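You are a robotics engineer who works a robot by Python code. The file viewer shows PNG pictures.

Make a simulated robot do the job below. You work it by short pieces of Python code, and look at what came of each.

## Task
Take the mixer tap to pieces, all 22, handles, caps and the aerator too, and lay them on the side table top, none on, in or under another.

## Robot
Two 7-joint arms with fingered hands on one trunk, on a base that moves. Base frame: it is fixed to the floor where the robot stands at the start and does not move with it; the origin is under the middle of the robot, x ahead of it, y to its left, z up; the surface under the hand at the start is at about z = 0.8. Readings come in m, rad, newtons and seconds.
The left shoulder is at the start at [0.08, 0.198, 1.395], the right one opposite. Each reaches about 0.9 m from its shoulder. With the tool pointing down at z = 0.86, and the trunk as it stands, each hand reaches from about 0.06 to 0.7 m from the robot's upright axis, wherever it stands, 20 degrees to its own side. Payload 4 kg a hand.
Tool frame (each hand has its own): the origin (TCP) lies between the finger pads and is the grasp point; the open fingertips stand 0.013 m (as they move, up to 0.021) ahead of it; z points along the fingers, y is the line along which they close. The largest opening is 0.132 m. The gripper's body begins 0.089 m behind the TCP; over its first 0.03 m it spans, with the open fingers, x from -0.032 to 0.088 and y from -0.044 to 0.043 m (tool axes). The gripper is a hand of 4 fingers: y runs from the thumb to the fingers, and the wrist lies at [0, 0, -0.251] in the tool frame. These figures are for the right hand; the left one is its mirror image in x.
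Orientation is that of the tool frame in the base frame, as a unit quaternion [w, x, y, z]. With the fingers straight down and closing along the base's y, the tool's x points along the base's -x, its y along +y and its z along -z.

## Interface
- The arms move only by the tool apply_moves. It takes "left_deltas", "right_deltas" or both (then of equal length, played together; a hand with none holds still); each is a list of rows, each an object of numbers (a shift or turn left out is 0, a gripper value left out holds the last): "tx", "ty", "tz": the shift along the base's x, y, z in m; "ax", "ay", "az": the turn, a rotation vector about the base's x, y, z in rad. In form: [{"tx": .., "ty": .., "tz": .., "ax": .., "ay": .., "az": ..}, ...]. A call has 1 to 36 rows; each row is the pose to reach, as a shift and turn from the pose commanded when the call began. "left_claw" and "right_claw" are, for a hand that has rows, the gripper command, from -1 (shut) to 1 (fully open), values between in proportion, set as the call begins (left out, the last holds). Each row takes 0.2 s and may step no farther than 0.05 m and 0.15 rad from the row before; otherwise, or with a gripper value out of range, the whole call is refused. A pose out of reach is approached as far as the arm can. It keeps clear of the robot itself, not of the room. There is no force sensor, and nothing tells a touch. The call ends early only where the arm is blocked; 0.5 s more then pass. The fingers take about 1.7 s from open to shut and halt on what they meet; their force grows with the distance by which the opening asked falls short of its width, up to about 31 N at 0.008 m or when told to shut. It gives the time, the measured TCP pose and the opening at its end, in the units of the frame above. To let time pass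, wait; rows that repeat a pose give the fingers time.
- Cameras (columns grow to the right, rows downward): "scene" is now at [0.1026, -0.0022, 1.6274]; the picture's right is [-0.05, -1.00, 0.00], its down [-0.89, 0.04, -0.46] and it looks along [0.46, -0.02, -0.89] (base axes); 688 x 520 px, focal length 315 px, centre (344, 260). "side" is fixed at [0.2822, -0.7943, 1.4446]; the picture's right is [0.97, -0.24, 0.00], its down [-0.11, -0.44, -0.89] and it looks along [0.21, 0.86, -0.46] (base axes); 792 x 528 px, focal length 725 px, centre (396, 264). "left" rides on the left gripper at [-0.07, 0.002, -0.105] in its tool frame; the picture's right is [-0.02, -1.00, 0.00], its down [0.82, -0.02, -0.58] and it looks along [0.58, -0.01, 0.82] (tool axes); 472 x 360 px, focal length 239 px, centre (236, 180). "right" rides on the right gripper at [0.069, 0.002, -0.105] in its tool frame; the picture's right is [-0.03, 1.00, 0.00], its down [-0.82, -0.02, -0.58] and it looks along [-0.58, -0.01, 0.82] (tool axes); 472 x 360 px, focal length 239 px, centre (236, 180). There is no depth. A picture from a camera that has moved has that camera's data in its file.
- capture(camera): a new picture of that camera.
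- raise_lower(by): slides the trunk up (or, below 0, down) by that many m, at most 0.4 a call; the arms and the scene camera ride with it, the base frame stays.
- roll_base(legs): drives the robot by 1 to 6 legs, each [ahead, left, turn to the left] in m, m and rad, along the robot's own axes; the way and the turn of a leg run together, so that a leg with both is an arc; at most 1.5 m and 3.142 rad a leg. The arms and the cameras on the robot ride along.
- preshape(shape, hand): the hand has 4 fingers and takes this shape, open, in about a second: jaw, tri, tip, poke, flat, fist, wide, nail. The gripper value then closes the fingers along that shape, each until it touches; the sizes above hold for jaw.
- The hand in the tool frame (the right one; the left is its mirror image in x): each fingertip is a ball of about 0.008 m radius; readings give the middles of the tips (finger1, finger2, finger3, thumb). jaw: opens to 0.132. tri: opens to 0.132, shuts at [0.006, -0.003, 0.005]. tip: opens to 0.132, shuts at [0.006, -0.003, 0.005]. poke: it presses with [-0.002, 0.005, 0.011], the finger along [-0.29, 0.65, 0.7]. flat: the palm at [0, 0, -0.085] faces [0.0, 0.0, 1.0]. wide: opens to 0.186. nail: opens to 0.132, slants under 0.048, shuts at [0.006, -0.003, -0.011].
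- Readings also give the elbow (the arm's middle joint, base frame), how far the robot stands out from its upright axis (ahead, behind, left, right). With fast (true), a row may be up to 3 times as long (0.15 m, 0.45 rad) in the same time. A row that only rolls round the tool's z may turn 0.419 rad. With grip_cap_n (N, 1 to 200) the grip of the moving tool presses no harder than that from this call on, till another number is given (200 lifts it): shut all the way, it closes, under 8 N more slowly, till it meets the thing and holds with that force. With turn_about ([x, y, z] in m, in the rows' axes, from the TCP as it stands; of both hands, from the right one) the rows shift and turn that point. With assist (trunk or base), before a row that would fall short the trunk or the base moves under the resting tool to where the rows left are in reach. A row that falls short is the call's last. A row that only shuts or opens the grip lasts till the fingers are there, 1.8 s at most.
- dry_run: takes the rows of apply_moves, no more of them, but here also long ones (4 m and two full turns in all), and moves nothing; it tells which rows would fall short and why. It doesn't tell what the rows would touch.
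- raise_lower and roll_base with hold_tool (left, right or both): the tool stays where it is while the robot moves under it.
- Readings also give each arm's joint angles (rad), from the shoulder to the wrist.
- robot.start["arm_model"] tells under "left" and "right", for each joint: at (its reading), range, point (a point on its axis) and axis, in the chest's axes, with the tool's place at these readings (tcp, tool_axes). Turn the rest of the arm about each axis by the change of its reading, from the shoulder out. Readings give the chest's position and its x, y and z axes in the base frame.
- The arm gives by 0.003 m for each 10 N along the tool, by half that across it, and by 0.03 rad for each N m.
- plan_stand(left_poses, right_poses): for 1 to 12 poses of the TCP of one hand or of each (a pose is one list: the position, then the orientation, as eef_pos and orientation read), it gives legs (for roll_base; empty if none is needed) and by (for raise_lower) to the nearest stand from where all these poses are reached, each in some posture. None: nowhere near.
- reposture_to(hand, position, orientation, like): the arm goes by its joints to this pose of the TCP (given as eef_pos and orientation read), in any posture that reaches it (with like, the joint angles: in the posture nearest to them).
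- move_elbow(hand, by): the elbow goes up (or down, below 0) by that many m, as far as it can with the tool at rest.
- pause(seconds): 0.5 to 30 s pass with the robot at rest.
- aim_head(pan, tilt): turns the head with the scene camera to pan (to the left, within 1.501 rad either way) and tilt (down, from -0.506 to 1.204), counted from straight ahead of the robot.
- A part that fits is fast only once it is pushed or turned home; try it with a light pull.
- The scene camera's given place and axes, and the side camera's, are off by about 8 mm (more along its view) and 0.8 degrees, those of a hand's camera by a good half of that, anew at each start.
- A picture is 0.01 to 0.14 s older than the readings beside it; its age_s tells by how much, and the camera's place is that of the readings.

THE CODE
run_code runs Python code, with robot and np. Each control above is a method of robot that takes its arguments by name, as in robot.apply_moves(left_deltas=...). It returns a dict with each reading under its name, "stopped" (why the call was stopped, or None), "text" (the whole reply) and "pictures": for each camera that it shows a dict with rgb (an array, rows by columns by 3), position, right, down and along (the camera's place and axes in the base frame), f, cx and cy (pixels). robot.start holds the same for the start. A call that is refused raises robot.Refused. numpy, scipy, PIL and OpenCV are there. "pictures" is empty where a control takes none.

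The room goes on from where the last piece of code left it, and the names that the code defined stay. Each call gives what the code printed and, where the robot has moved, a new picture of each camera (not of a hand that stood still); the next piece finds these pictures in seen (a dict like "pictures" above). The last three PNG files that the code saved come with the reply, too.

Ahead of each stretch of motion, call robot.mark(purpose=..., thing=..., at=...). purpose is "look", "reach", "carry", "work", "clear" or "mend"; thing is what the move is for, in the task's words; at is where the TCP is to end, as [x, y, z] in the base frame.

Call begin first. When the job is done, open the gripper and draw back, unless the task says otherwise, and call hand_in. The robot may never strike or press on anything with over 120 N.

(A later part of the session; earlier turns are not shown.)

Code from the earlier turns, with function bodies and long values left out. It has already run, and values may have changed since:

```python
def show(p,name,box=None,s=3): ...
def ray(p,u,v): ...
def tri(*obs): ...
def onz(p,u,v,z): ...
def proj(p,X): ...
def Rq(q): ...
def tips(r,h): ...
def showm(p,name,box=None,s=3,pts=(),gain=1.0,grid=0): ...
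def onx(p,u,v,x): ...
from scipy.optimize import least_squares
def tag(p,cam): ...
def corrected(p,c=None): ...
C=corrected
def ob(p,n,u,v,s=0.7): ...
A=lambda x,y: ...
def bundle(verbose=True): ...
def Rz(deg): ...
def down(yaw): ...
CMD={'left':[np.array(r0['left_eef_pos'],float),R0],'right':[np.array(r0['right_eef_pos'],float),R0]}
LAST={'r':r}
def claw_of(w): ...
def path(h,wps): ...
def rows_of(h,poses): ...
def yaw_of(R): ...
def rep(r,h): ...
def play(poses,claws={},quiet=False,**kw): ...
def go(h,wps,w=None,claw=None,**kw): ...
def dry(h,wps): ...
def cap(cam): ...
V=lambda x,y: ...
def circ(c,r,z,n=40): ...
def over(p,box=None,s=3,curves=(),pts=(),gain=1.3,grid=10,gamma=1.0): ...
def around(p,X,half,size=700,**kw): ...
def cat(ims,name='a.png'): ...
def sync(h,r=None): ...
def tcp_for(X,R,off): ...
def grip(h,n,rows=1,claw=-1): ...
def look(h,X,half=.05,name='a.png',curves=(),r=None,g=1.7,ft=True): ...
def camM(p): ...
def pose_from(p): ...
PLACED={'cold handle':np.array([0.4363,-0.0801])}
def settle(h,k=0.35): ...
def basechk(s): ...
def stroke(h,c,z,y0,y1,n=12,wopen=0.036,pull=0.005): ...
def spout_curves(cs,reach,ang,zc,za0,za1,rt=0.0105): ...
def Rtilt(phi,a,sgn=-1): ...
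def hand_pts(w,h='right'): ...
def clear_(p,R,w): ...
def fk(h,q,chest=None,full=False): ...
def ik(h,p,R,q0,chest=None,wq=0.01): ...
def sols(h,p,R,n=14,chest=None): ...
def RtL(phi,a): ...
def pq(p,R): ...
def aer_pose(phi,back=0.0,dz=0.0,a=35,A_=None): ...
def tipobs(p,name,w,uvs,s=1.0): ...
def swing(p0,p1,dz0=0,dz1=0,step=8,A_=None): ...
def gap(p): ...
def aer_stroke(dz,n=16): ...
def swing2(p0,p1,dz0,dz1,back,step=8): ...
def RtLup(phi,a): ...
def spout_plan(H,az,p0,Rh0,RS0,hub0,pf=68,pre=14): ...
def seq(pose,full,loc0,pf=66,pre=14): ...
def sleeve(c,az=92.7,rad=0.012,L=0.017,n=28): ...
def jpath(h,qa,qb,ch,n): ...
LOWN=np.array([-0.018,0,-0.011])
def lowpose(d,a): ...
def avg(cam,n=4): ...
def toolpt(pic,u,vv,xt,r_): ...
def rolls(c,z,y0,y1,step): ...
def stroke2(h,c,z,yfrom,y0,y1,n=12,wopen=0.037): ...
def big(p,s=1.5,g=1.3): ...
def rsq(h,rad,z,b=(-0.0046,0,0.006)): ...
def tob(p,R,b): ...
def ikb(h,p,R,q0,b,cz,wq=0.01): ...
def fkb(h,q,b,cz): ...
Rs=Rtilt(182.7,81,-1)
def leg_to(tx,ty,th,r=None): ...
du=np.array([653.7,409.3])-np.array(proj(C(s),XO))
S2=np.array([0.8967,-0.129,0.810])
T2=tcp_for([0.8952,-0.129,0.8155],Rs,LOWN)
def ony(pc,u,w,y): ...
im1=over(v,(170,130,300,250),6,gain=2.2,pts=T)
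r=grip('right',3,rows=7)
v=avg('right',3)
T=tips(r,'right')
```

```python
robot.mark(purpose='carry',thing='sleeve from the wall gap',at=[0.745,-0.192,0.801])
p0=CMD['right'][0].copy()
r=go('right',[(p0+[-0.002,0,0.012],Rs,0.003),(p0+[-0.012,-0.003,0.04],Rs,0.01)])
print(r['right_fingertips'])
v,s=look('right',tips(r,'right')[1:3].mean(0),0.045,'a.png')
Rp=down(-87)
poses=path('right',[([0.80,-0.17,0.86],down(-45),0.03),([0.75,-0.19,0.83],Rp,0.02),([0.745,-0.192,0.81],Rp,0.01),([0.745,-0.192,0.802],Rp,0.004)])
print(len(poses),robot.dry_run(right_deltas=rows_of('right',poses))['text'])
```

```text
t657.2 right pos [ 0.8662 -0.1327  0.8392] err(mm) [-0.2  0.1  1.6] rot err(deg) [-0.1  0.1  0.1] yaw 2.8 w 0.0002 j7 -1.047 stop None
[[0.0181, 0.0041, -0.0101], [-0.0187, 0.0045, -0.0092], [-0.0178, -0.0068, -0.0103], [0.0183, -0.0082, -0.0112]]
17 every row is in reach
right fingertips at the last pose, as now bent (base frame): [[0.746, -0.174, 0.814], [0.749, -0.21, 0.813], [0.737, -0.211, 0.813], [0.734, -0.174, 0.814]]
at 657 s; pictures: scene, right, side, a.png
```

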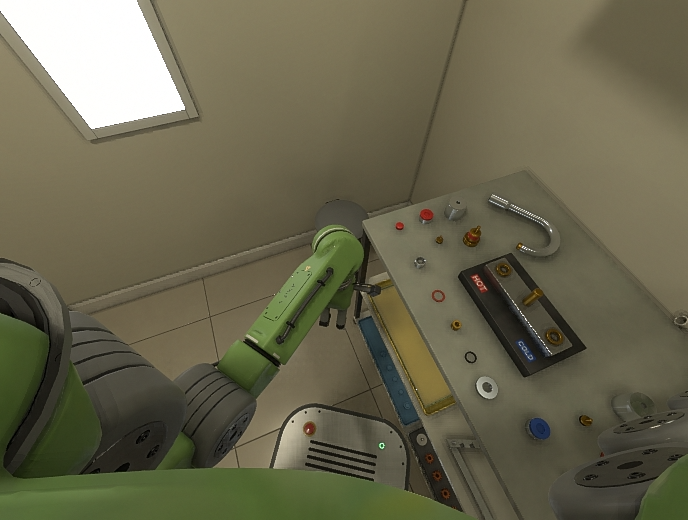

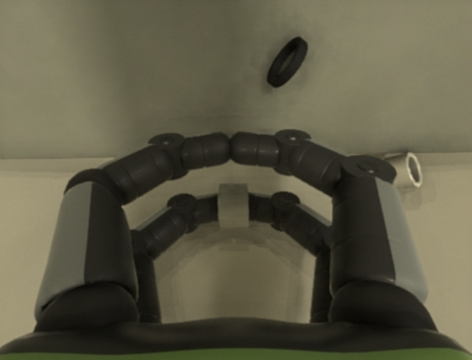

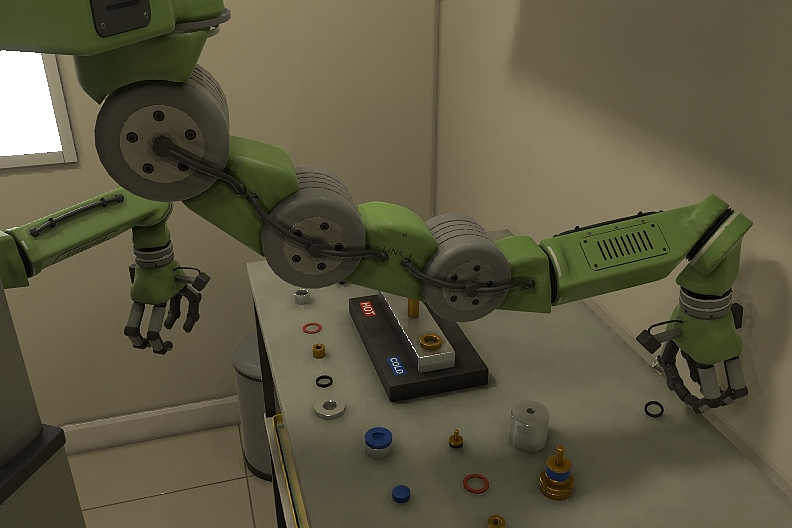

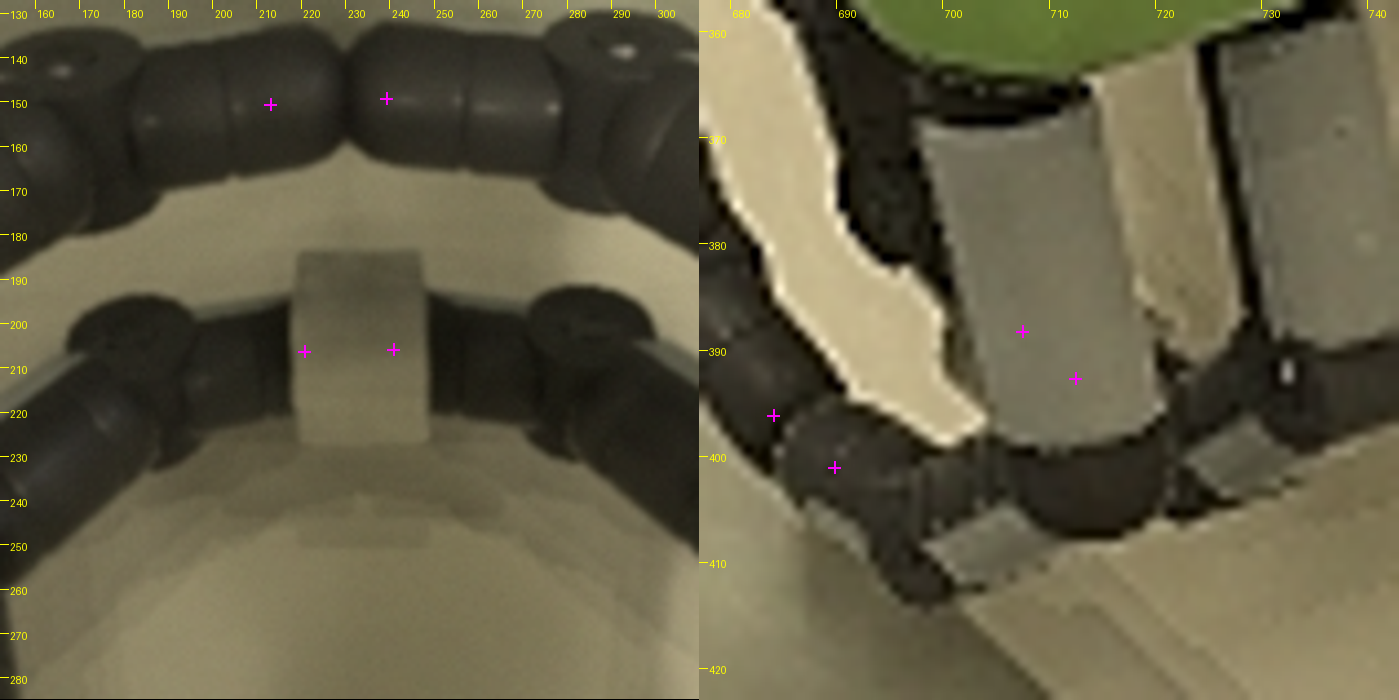

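```python
poses=path('right',[([0.845,-0.145,0.852],Rs,0.02),([0.79,-0.175,0.855],down(-50),0.03),([0.75,-0.19,0.83],Rp,0.02),([0.745,-0.192,0.81],Rp,0.01),([0.745,-0.192,0.8025],Rp,0.004)])
r=play({'right':poses})
print(tips(r,'right').round(4),r['right_elbow'])
v,s=look('right',tips(r,'right')[1:3].mean(0),0.045,'a.png')
```

```text
t661.3 right pos [ 0.7431 -0.1916  0.8043] err(mm) [-1.9  0.4  1.8] rot err(deg) [-0.1 -0.1 -0.1] yaw -87.1 w 0.0002 j7 0.604 stop None
[[ 0.7463 -0.1733  0.8144]
 [ 0.7485 -0.21    0.8135]
 [ 0.7372 -0.2097  0.8146]
 [ 0.734  -0.1737  0.8155]] [0.4406, -0.146, 1.0222]
at 661 s; pictures: scene, right, side, a.png
```

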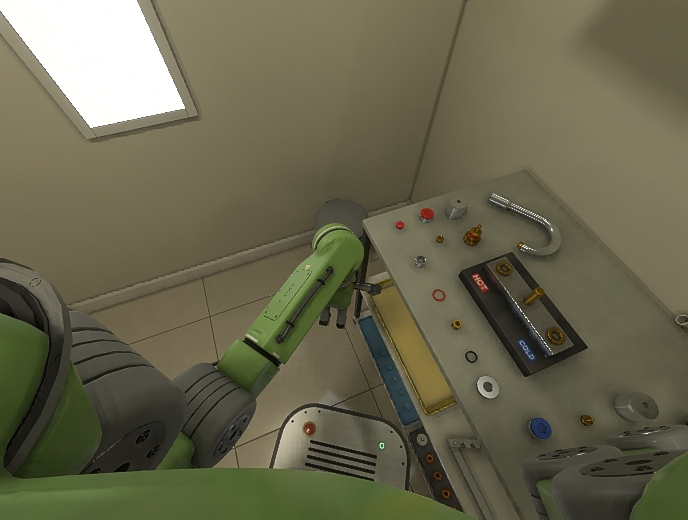

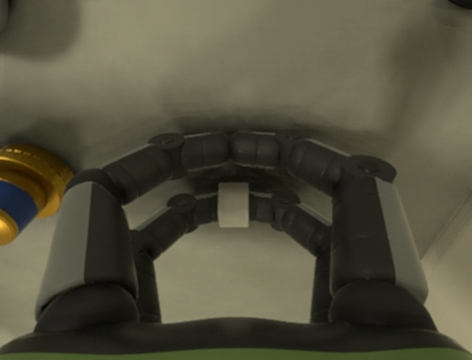

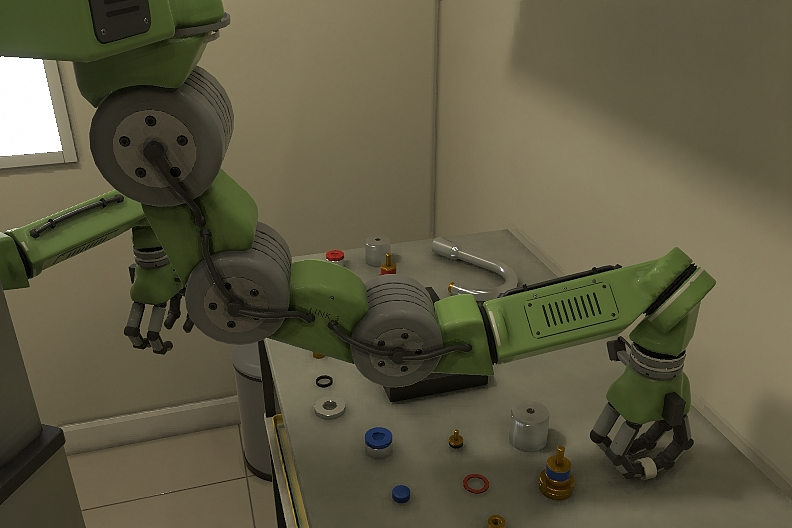

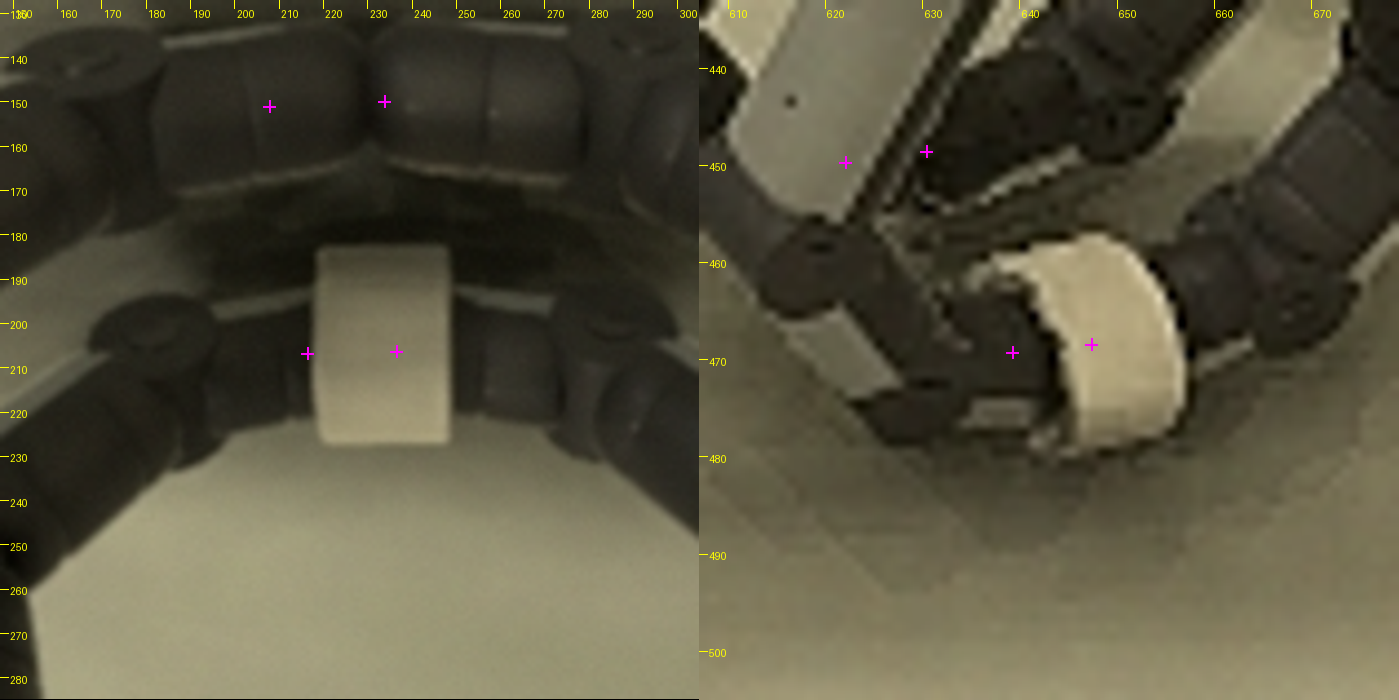

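```python
r=go('right',[([0.745,-0.192,0.801],Rp,0.002)],quiet=True)
robot.mark(purpose='clear',thing='sleeve from the wall gap',at=[0.745,-0.192,0.85])
r=play({'right':[tuple(CMD['right'])]*2},{'right':claw_of(0.042)})
print(tips(r,'right').round(4))
v,s=look('right',tips(r,'right')[1:3].mean(0),0.05,'a.png')
```

```text
t663.1 right pos [ 0.7447 -0.1921  0.8036] err(mm) [-0.3 -0.1  2.6] rot err(deg) [-0.1 -0.1  0.1] yaw -86.9 w 0.0407 j7 0.6 stop None
[[ 0.7725 -0.1729  0.8144]
 [ 0.7744 -0.2085  0.8145]
 [ 0.7165 -0.212   0.8135]
 [ 0.7147 -0.1753  0.8148]]
at 663 s; pictures: scene, right, side, a.png
```

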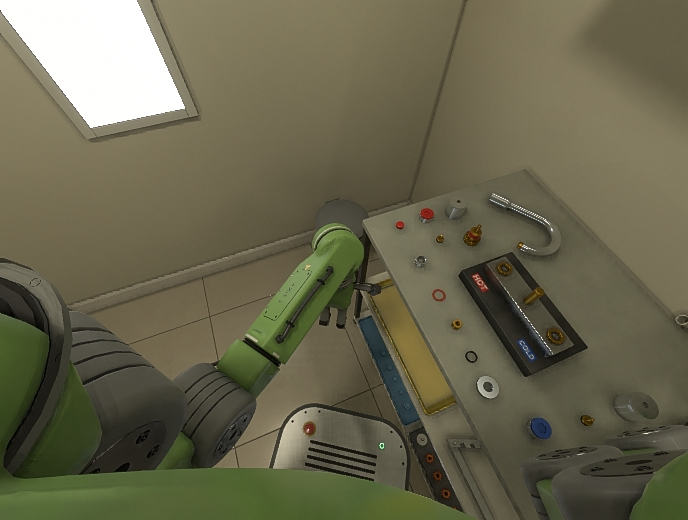

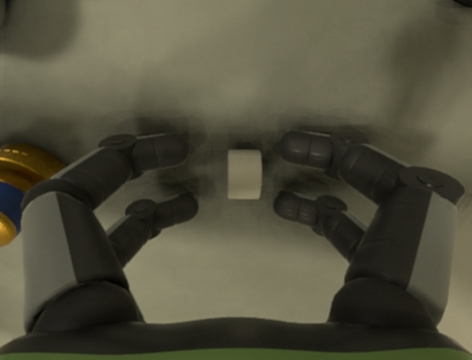

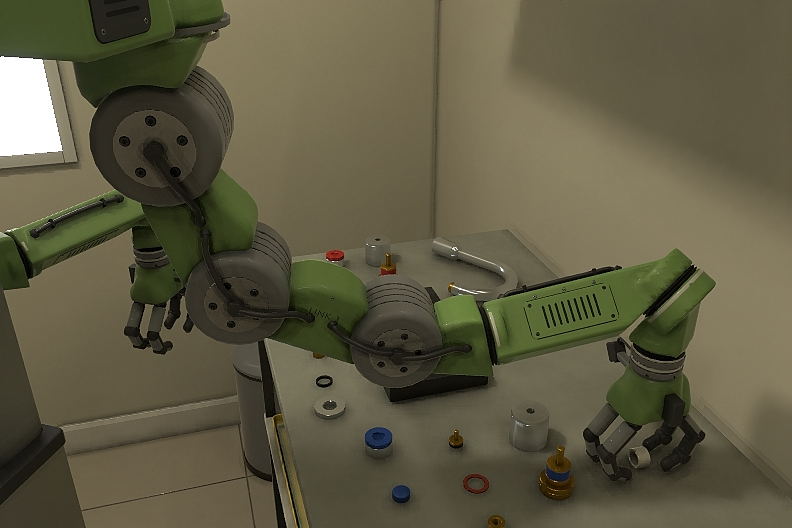

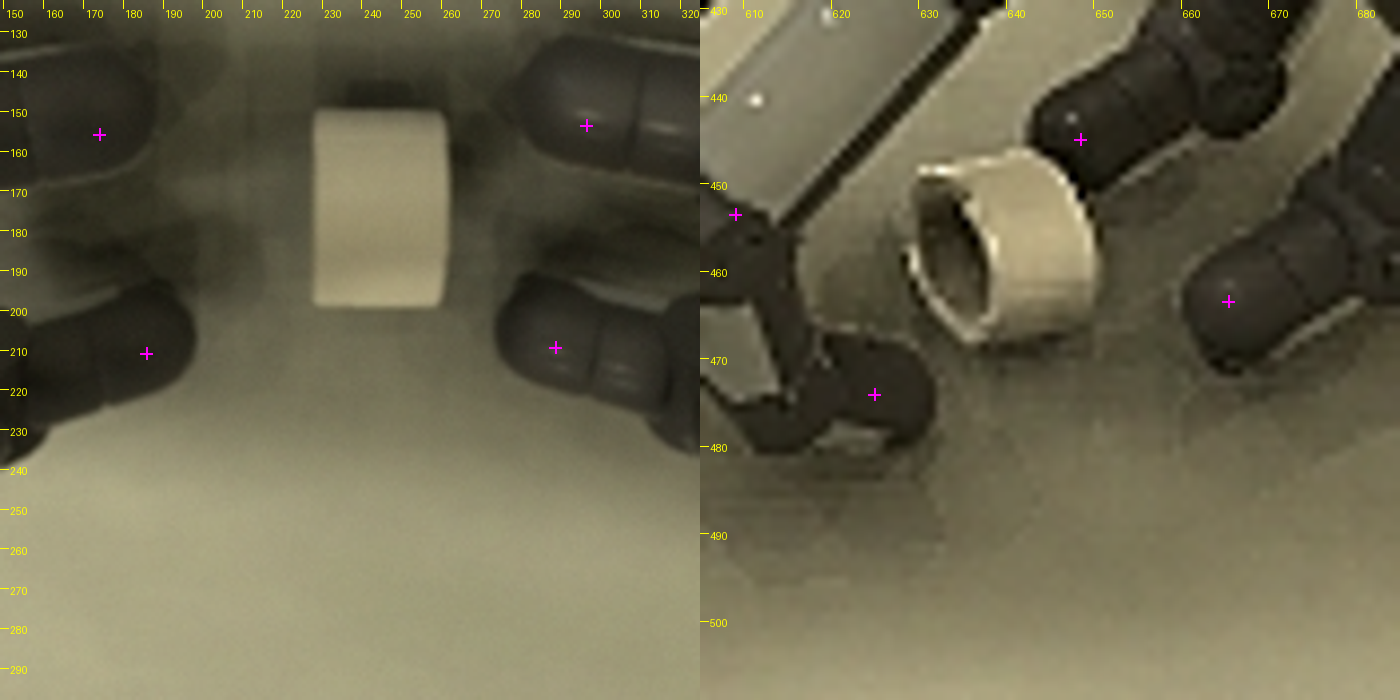

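```python
PLACED['sleeve 2']=(0.75,-0.19)
r=go('right',[([0.745,-0.192,0.82],Rp,0.01),([0.748,-0.185,0.85],Rp,0.03)],quiet=True)
robot.mark(purpose='mend',thing='second sleeve lodged between table and wall',at=[0.872,-0.013,0.80])
poses=path('right',[([0.79,-0.09,0.875],down(-40),0.04),([0.835,-0.013,0.862],Rs,0.03)])
t=robot.dry_run(right_deltas=rows_of('right',poses))['text'];print(t)
if 'every row' in t:
    r=play({'right':poses})
    print(r['right_joint angles'],r['right_elbow'],r['chest position'])
    vA=avg('right',6);sA=avg('side',6)
    S1=np.array([0.891,-0.011,0.811])
    cat([around(vA,S1,0.03,gain=1.8),around(sA,S1,0.03,gain=1.7)],'a.png')
```

```text
every row is in reach
right fingertips at the last pose, as now bent (base frame): [[0.812, 0.015, 0.871], [0.847, 0.017, 0.877], [0.85, -0.041, 0.876], [0.814, -0.043, 0.871]]
t667.6 right pos [ 0.8352 -0.0121  0.8634] err(mm) [0.2 0.9 1.4] rot err(deg) [-0.2 -0.1  0.3] yaw 3.0 w 0.0409 j7 -0.737 stop None
[0.855, 0.663, 0.349, 0.845, 0.691, -2.098, -0.737] [0.4944, -0.0683, 1.0618] [0.0235, -0.0797, 1.2532]
at 668 s; pictures: scene, right, side, a.png
```

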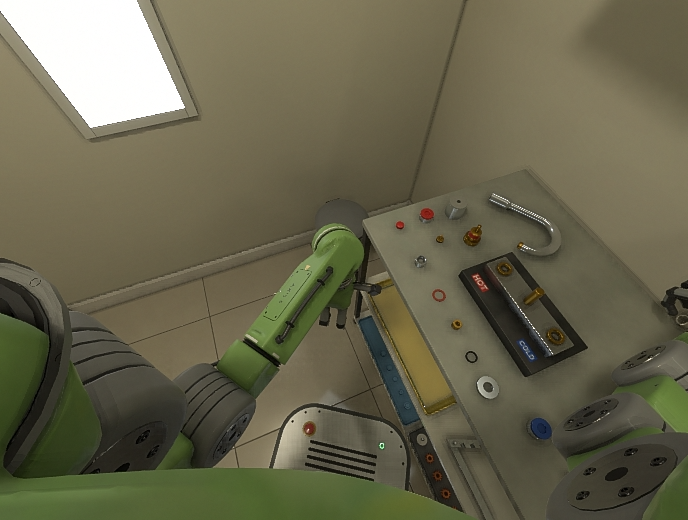

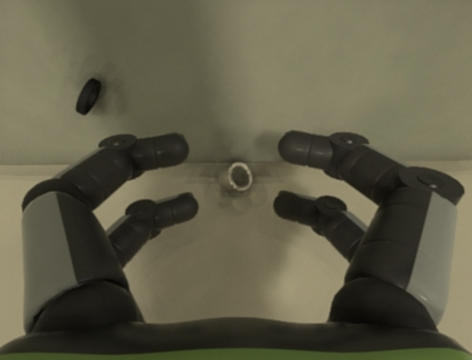

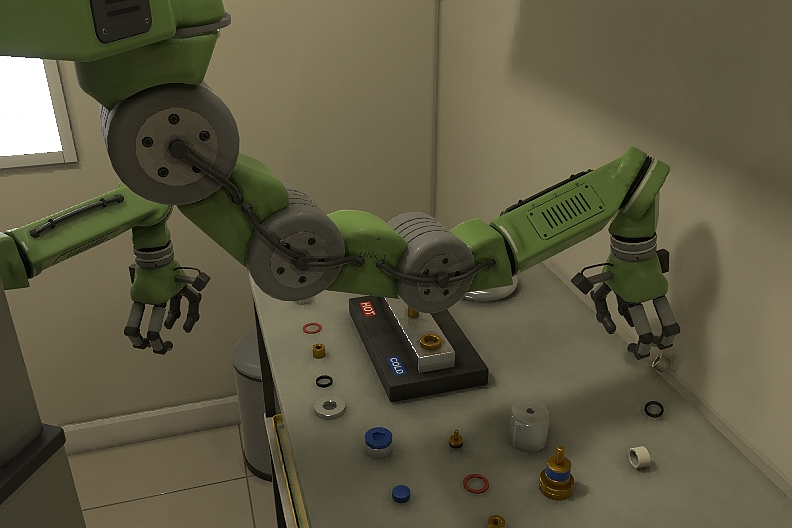

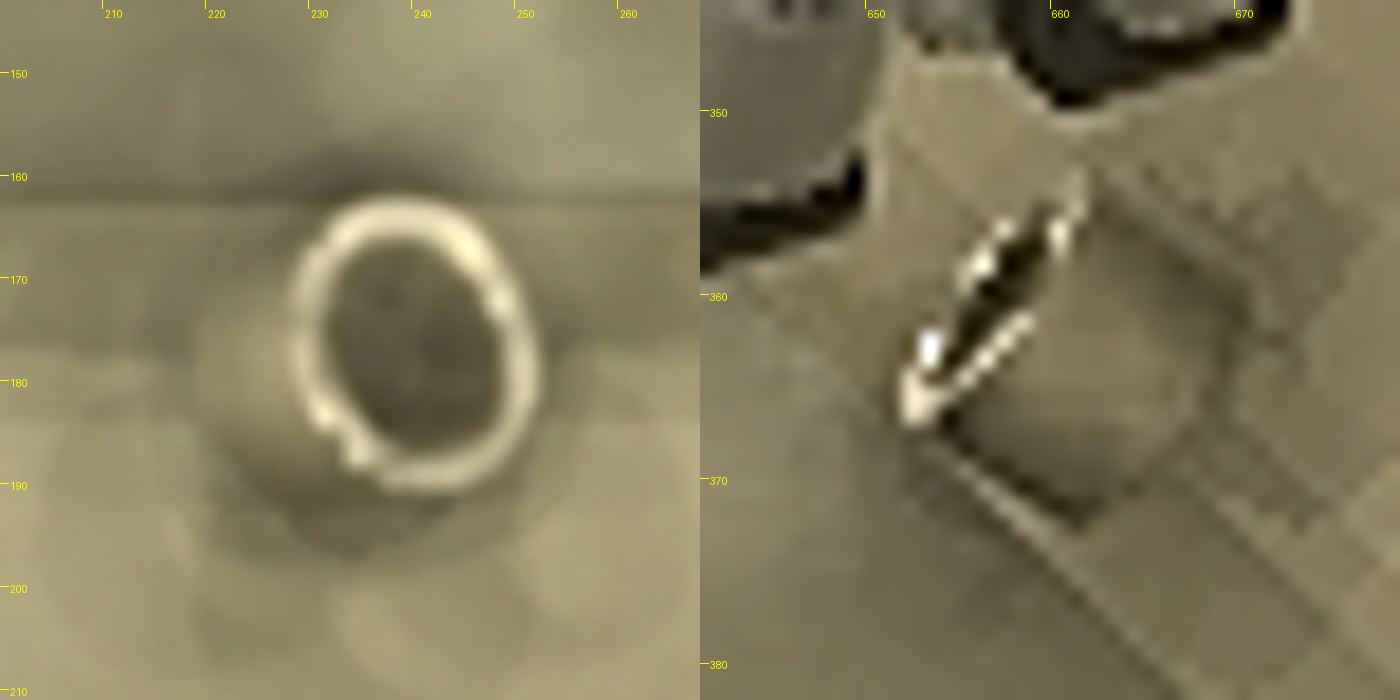

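```python
def ring3(c,ax,rad,n=120):
    ax=np.array(ax,float)/np.linalg.norm(ax);u=np.cross(ax,[0,0,1.]);u/=np.linalg.norm(u);w=np.cross(ax,u);t=np.linspace(0,2*np.pi,n,endpoint=False)
    return np.array(c)+rad*(np.outer(np.cos(t),u)+np.outer(np.sin(t),w))
def axof(az,el): return np.array([np.cos(el)*np.cos(az),np.cos(el)*np.sin(az),np.sin(el)])
def dist(pc,P,pts,off=(0,0)):
    d=P-pc['position'];z=d@pc['along'];uv=np.c_[pc['cx']+pc['f']*(d@pc['right'])/z,pc['cy']+pc['f']*(d@pc['down'])/z]+off
    return [np.min(np.linalg.norm(uv-q,axis=1)) for q in np.array(pts,float)]
mouthA=[(238.5,162.3),(245,164),(250,171),(252.5,179),(250,187),(242,190.7),(235,189),(230,183),(228,175),(229.5,167.5),(233,163.7)]
farA=[(218.7,179),(220,172),(221,186),(226,191)]
mouthS=[(652,366.7),(662,354.3),(652.7,362),(656,357.5),(657,364.5),(660.5,360)]
farS=[(671,360.5),(661.5,372.5),(667,368),(669.8,364)]
Ls=0.0165
def res(x):
    ax=axof(x[3],x[4]);m=ring3(x[:3]+ax*Ls/2,ax,0.012,400);f=ring3(x[:3]-ax*Ls/2,ax,0.012,400)
    return np.r_[dist(C(vA),m,mouthA),dist(C(vA),f,farA),dist(C(sA),m,mouthS,du),dist(C(sA),f,farS,du)]
so=least_squares(res,[0.892,-0.012,0.811,np.radians(136),np.radians(26)],x_scale=[.001]*3+[.1]*2,diff_step=1e-4)
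x=so.x;S1=x[:3];A1=axof(x[3],x[4]);print(S1.round(4),np.degrees(x[3:]),A1.round(2),np.abs(res(x)).mean())
m=ring3(S1+A1*Ls/2,A1,0.012,50);f=ring3(S1-A1*Ls/2,A1,0.012,50)
print('mouth',(S1+A1*Ls/2).round(4),'far',(S1-A1*Ls/2).round(4),'xmax',f[:,0].max(),f[f[:,0].argmax()],'zmin',f[f[:,2].argmin()],m[m[:,2].argmin()],'xmin',m[m[:,0].argmin()],'zmax',m[m[:,2].argmax()])
print('edge',[onz(C(vA),u,w,0.7995).round(4).tolist() for u,w in [(205,163),(265,162.3)]])
sA2=dict(sA);sA2['cx']=sA['cx']+du[0];sA2['cy']=sA['cy']+du[1]
cat([around(vA,S1,0.03,gain=1.8,curves=[m,f]),around(sA2,S1,0.03,gain=1.7,curves=[m,f])],'a.png')
```

```text
[ 0.8907 -0.0099  0.8118] [145.71009986  29.0979662 ] [-0.72  0.49  0.49] 0.3627696543798046
mouth [ 0.8847 -0.0058  0.8158] far [ 0.8966 -0.0139  0.8078] xmax 0.9049198574475902 [ 0.90491986 -0.00782326  0.81391962] zmin [ 0.89222911 -0.01000797  0.79729163] [ 0.88031738 -0.00188541  0.80531565] xmin [ 0.87640141 -0.01187758  0.80961723] zmax [ 0.88909216 -0.00969288  0.82624522]
edge [[0.8849, -0.0372, 0.7995], [0.8825, 0.0163, 0.7995]]
at 668 s; pictures: a.png
```

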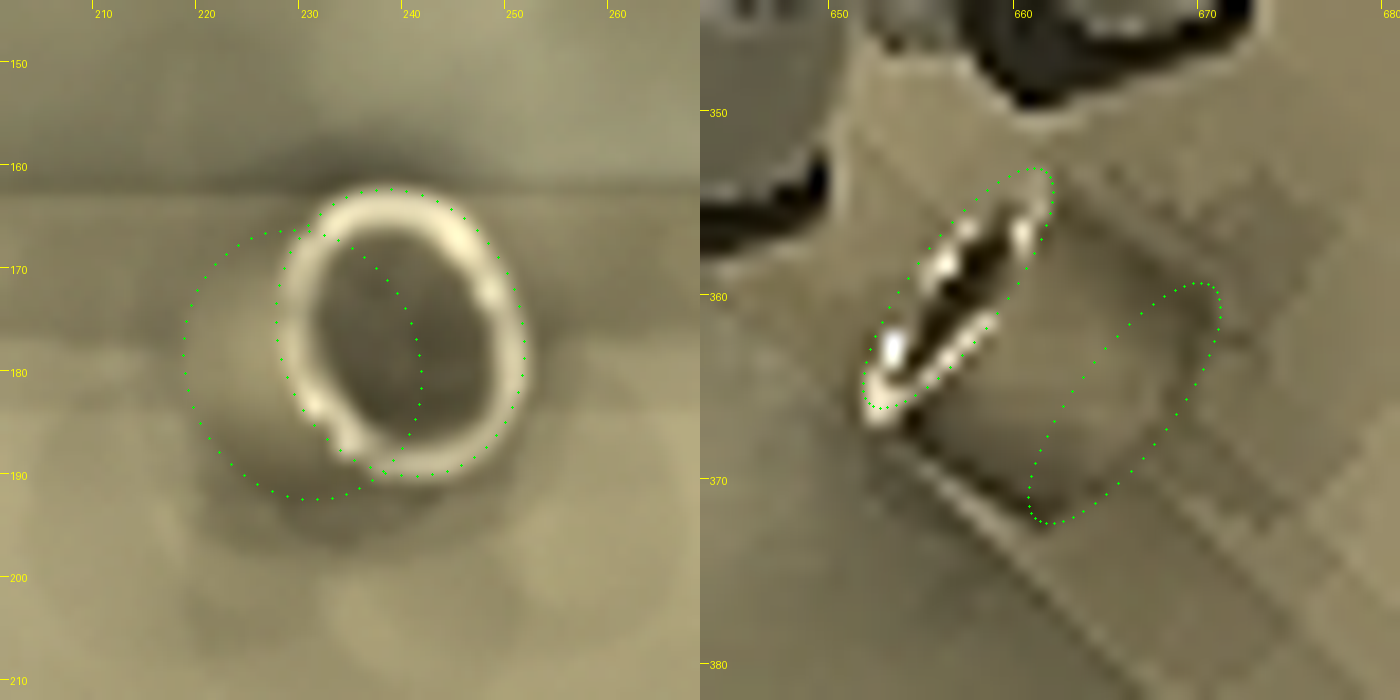

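```python
r=robot.raise_lower(by=-0.03);LAST['r']=r;sync('left');sync('right');CMD['right'][1]=Rs
print(r['right_eef_pos'],r['chest position'])
T1=tcp_for([0.8915,-0.0098,0.8148],Rs,LOWN);print(T1)
poses=path('right',[(T1+[-0.004,0,0.028],Rs,0.015),(T1+[-0.001,0,0.008],Rs,0.006)])
t=robot.dry_run(right_deltas=rows_of('right',poses))['text'];print(t)
if 'every row' in t:
    r=play({'right':poses})
    T=tips(r,'right');print(T.round(4),r['right_joint angles'])
    v=avg('right',4);s=avg('side',3)
    cat([over(v,(170,130,300,250),6,gain=2.2,pts=T,curves=[m,f]),over(s,(610,230,720,400),4.2,gain=1.6)],'a.png')
```

```text
[0.8333, -0.0126, 0.835] [0.0252, -0.0785, 1.2198]
[ 0.87546021 -0.01055642  0.80111961]
every row is in reach
right fingertips at the last pose, as now bent (base frame): [[0.853, 0.017, 0.815], [0.888, 0.019, 0.821], [0.891, -0.039, 0.82], [0.855, -0.041, 0.815]]
t670.5 right pos [ 0.8726 -0.0112  0.8087] err(mm) [-1.9 -0.6 -0.4] rot err(deg) [-0.4 -0.5 -0.1] yaw 2.7 w 0.0416 j7 -0.894 stop None
[[ 0.8521  0.0168  0.8162]
 [ 0.8872  0.0184  0.8221]
 [ 0.8894 -0.0392  0.8241]
 [ 0.8539 -0.041   0.817 ]] [0.862, 0.962, 0.077, 0.604, 0.531, -1.789, -0.894]
at 670 s; pictures: scene, right, left, side, a.png
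```

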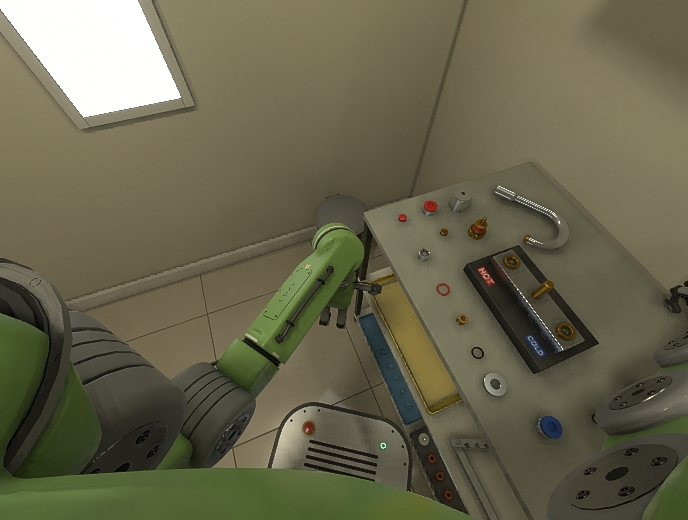

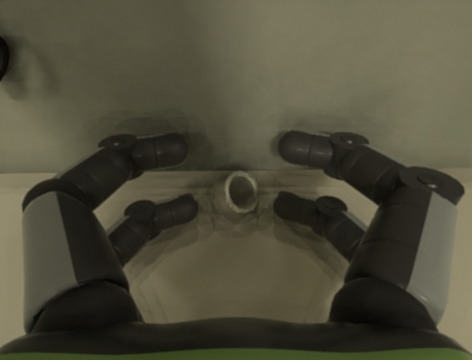

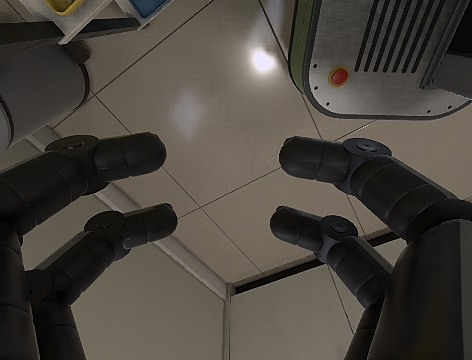

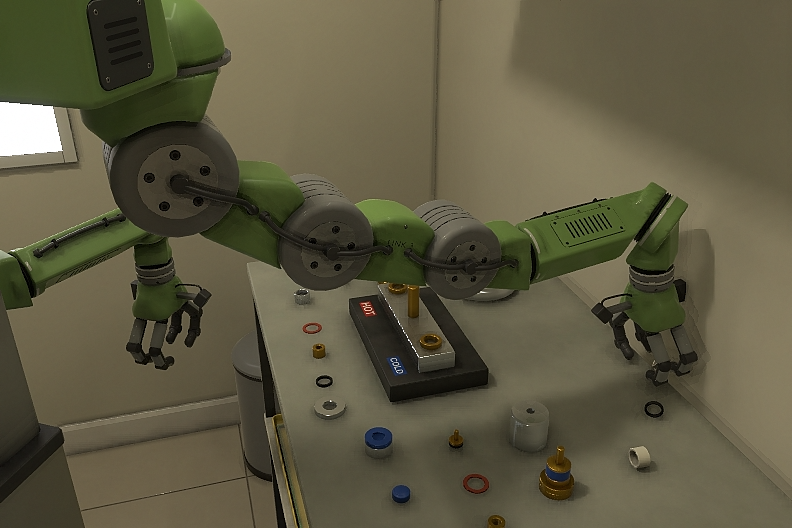

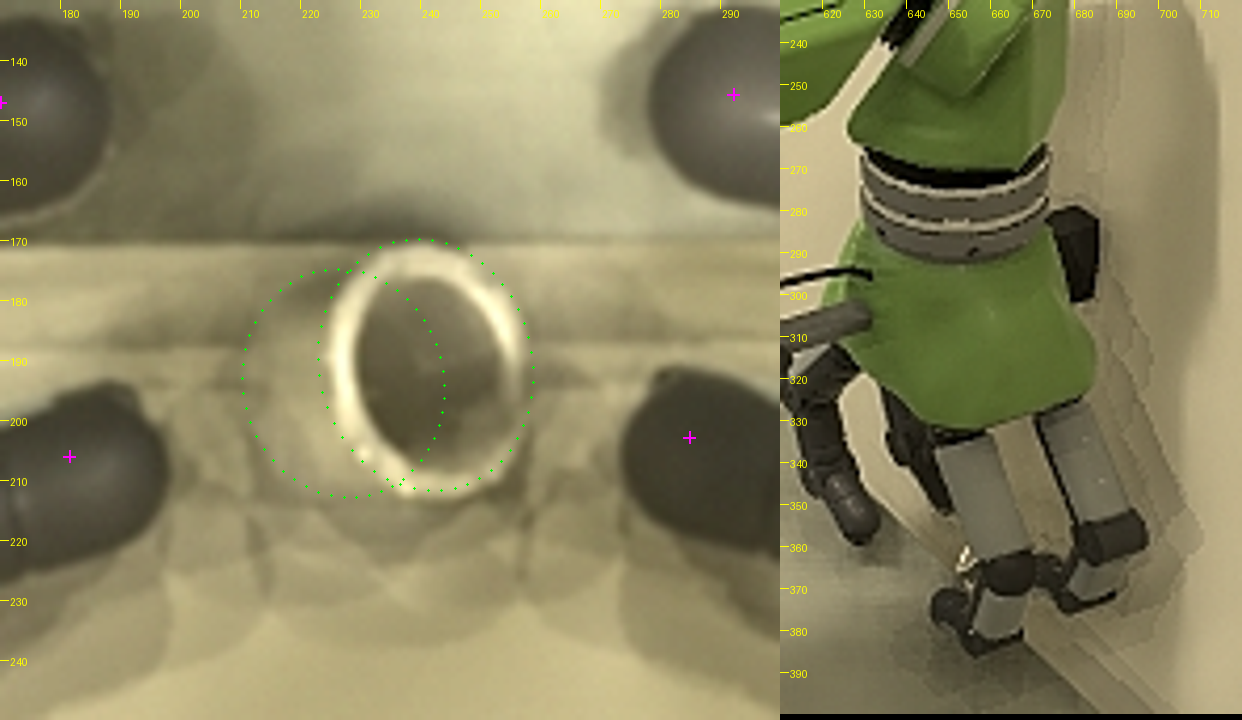

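```python
T1c=np.array([0.8768,-0.0114,0.8008])
r=go('right',[(T1c,Rs,0.002)])
T=tips(r,'right');print(T.round(4),r['right_joint angles'])
v=avg('right',4)
m_=[ring3(S1+A1*Ls/2,A1,0.012,50),ring3(S1-A1*Ls/2,A1,0.012,50)]
cat([over(v,(170,130,300,250),7,gain=2.2,pts=T,curves=m_)],'a.png')
```

```text
t671.9 right pos [ 0.8723 -0.0108  0.8046] err(mm) [-4.5  0.6  3.8] rot err(deg) [-0.6 -0.7 -0.2] yaw 2.6 w 0.0416 j7 -0.909 stop None
[[ 0.8518  0.0172  0.812 ]
 [ 0.887   0.0188  0.8179]
 [ 0.8897 -0.0389  0.8196]
 [ 0.8535 -0.0405  0.813 ]] [0.862, 0.979, 0.052, 0.585, 0.51, -1.747, -0.909]
at 672 s; pictures: scene, right, side, a.png
```

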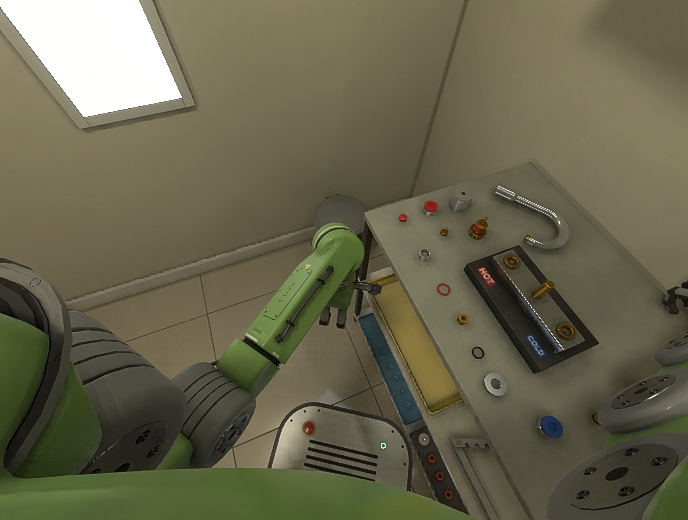

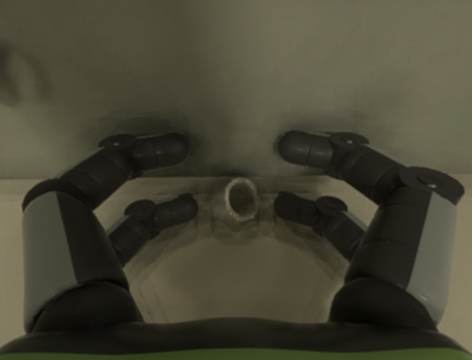

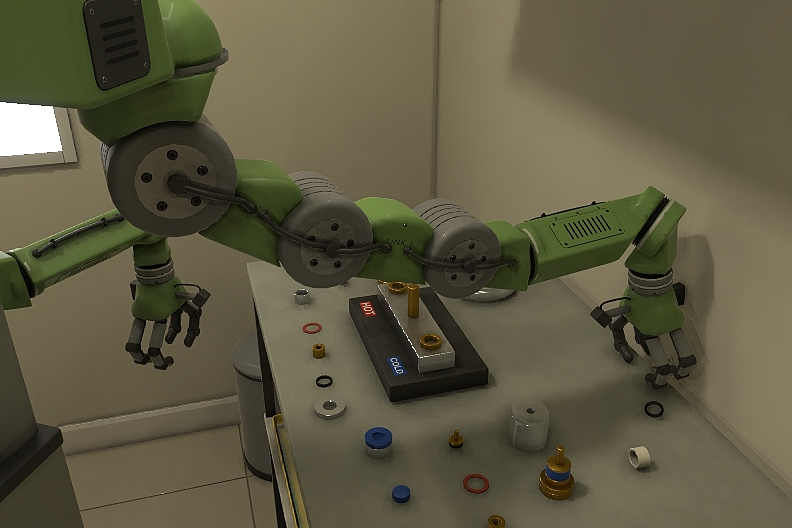

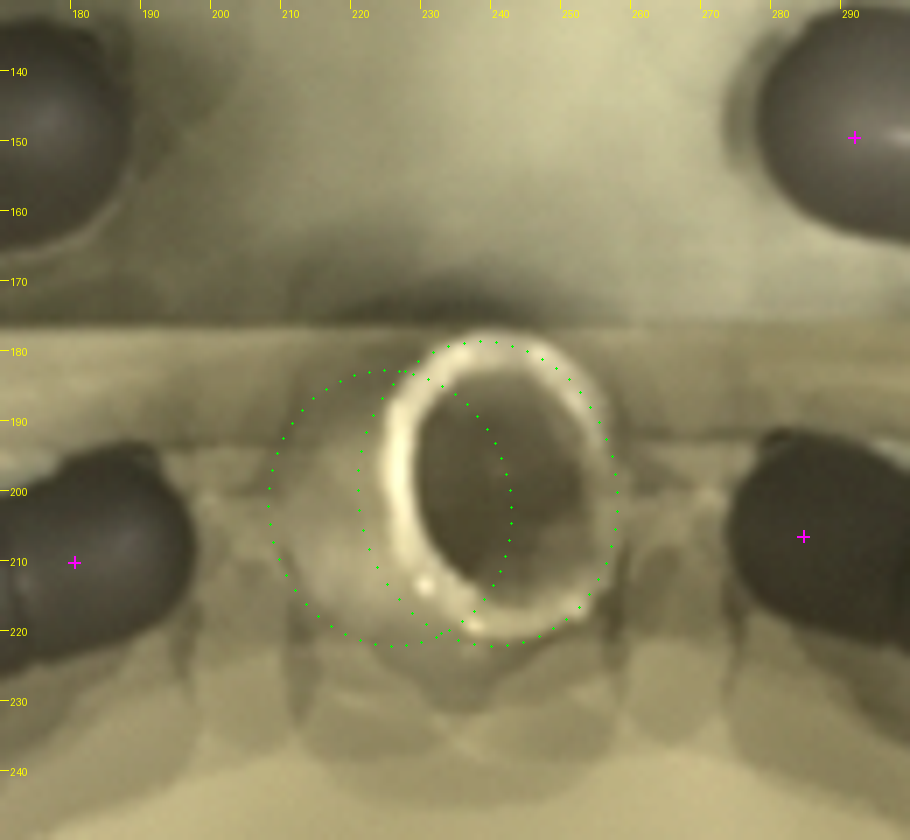

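```python
Rs2=Rtilt(182.7,80,-1)
r=go('right',[([0.8725,-0.0118,0.8025],Rs2,0.003),([0.8728,-0.0118,0.801],Rs2,0.001)])
T=tips(r,'right');print(T.round(4),r['right_joint angles'])
v=avg('right',4)
cat([over(v,(170,130,300,250),7,gain=2.2,pts=T,curves=m_)],'a.png')
```

```text
t672.9 right pos [ 0.8717 -0.0109  0.8021] err(mm) [-1.1  0.9  1.1] rot err(deg) [-0.2 -0.2 -0.2] yaw 2.6 w 0.0409 j7 -0.897 stop None
[[ 0.8511  0.0171  0.8095]
 [ 0.8861  0.0187  0.8146]
 [ 0.8884 -0.0399  0.814 ]
 [ 0.8529 -0.0407  0.8101]] [0.866, 0.92, 0.093, 0.639, 0.529, -1.778, -0.897]
at 673 s; pictures: scene, side, a.png
```

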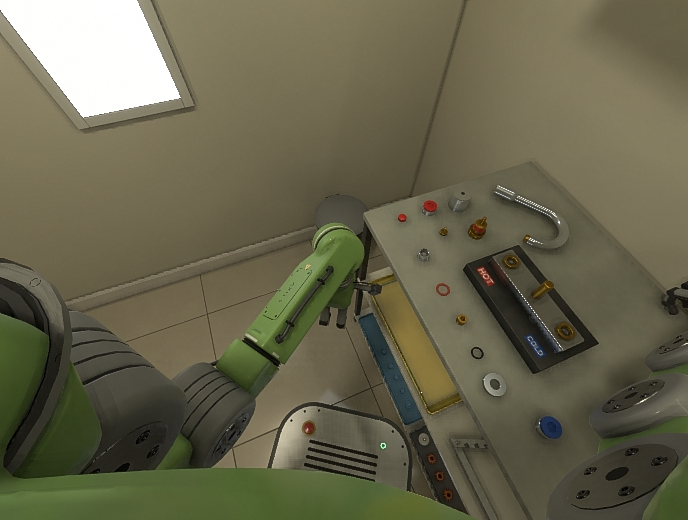

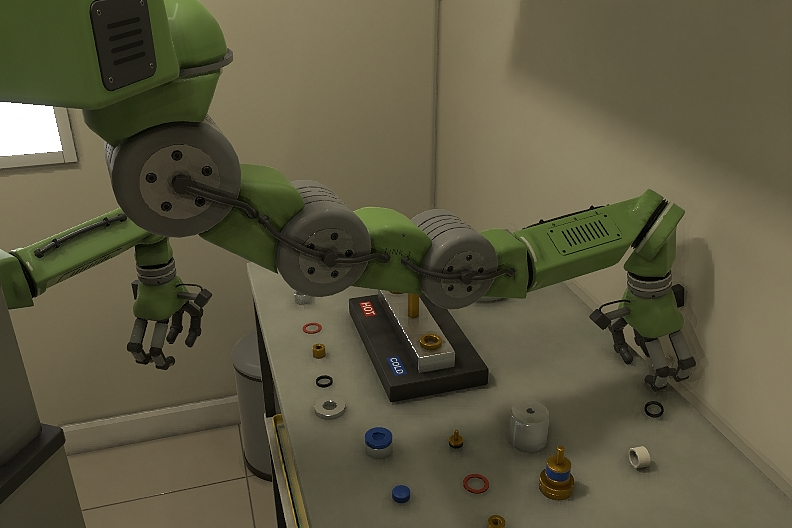

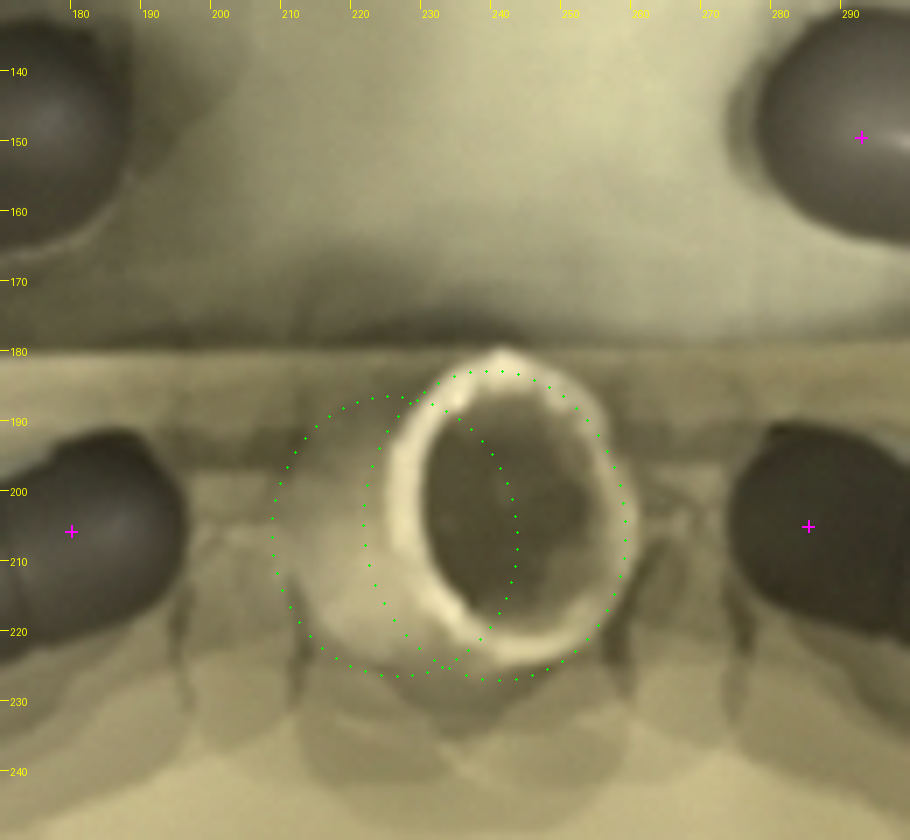

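```python
r=grip('right',3,rows=8)
v=avg('right',3);T=tips(r,'right')
cat([over(v,(170,130,300,250),7,gain=2.2,pts=T,curves=m_)],'a.png')
```

```text
t675.0 right pos [ 0.8723 -0.0104  0.8008] err(mm) [-0.5  1.4 -0.2] rot err(deg) [-0.1  0.1 -0.2] yaw 2.5 w 0.0121 j7 -0.897 stop None
[[0.018, 0.0051, -0.0115], [-0.0177, 0.0203, -0.0115], [-0.018, -0.0201, -0.0104], [0.019, -0.0096, -0.0117]]
at 675 s; pictures: scene, right, side, a.png
```

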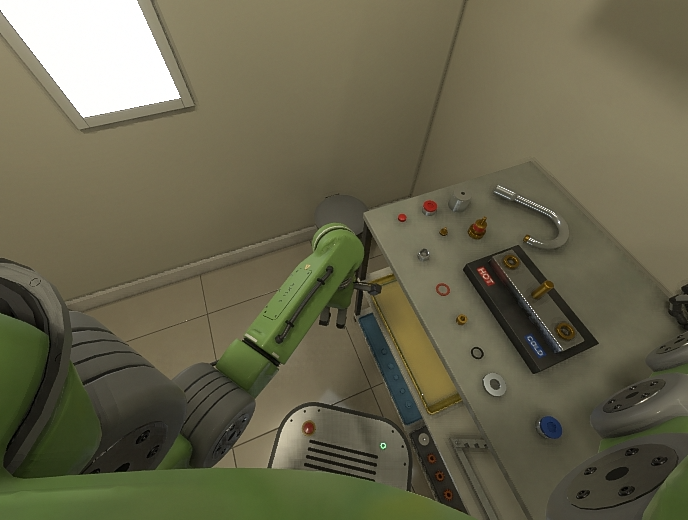

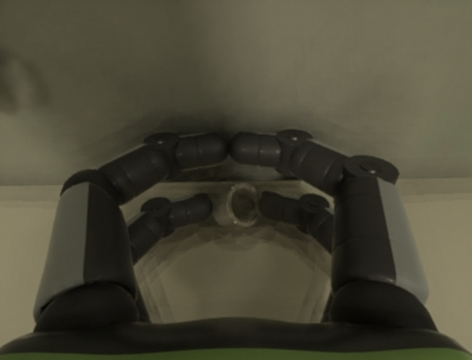

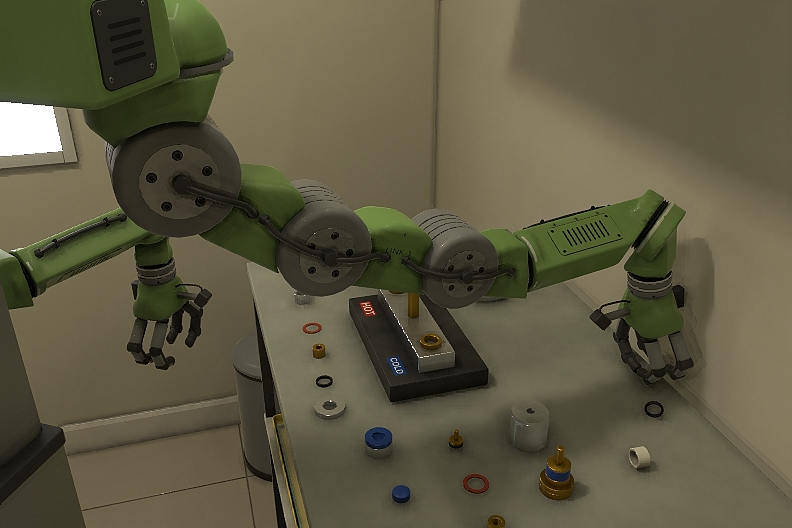

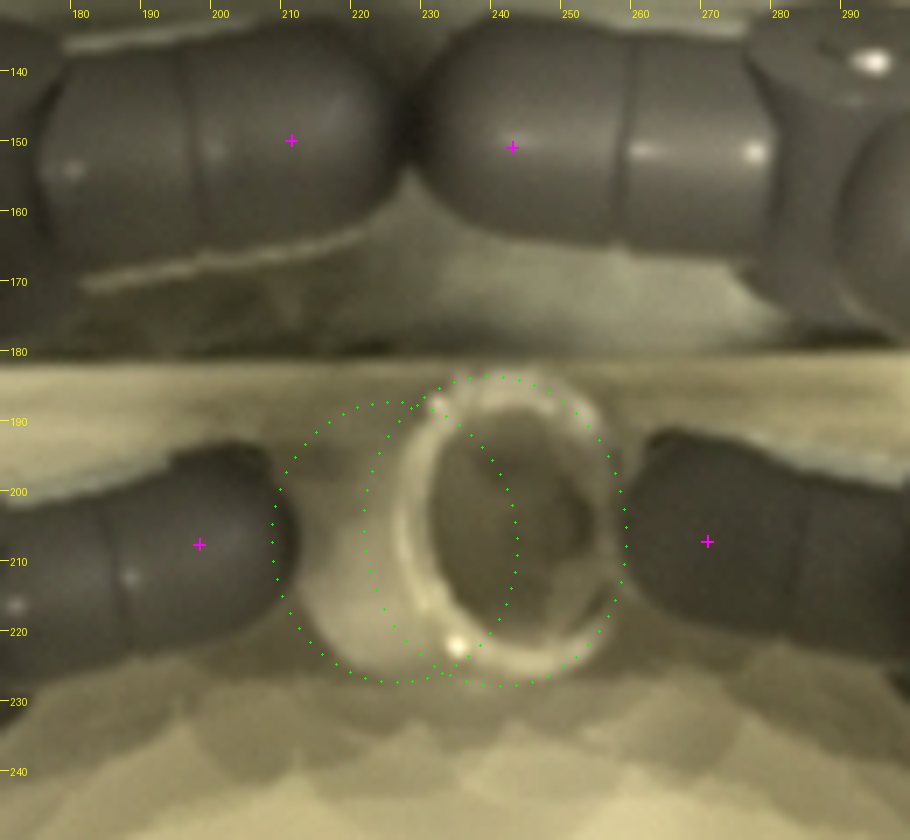

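```python
robot.mark(purpose='carry',thing='second sleeve from the wall gap',at=[0.75,-0.01,0.803])
p0=CMD['right'][0].copy()
r=go('right',[(p0+[-0.005,0,0.006],Rs2,0.0016),(p0+[-0.03,0,0.012],Rs2,0.005)])
T=tips(r,'right');print(r['right_fingertips'])
v,s=look('right',T[1:3].mean(0),0.04,'a.png')
```

```text
t677.8 right pos [ 0.8426 -0.0122  0.8104] err(mm) [-0.2 -0.4 -2.6] rot err(deg) [-0.1  0.1 -0.2] yaw 2.5 w 0.008 j7 -0.794 stop None
[[0.0185, 0.0042, -0.0106], [-0.0182, 0.0181, -0.0112], [-0.0179, -0.0191, -0.0108], [0.0189, -0.0079, -0.0105]]
at 679 s; pictures: scene, right, side, a.png
```

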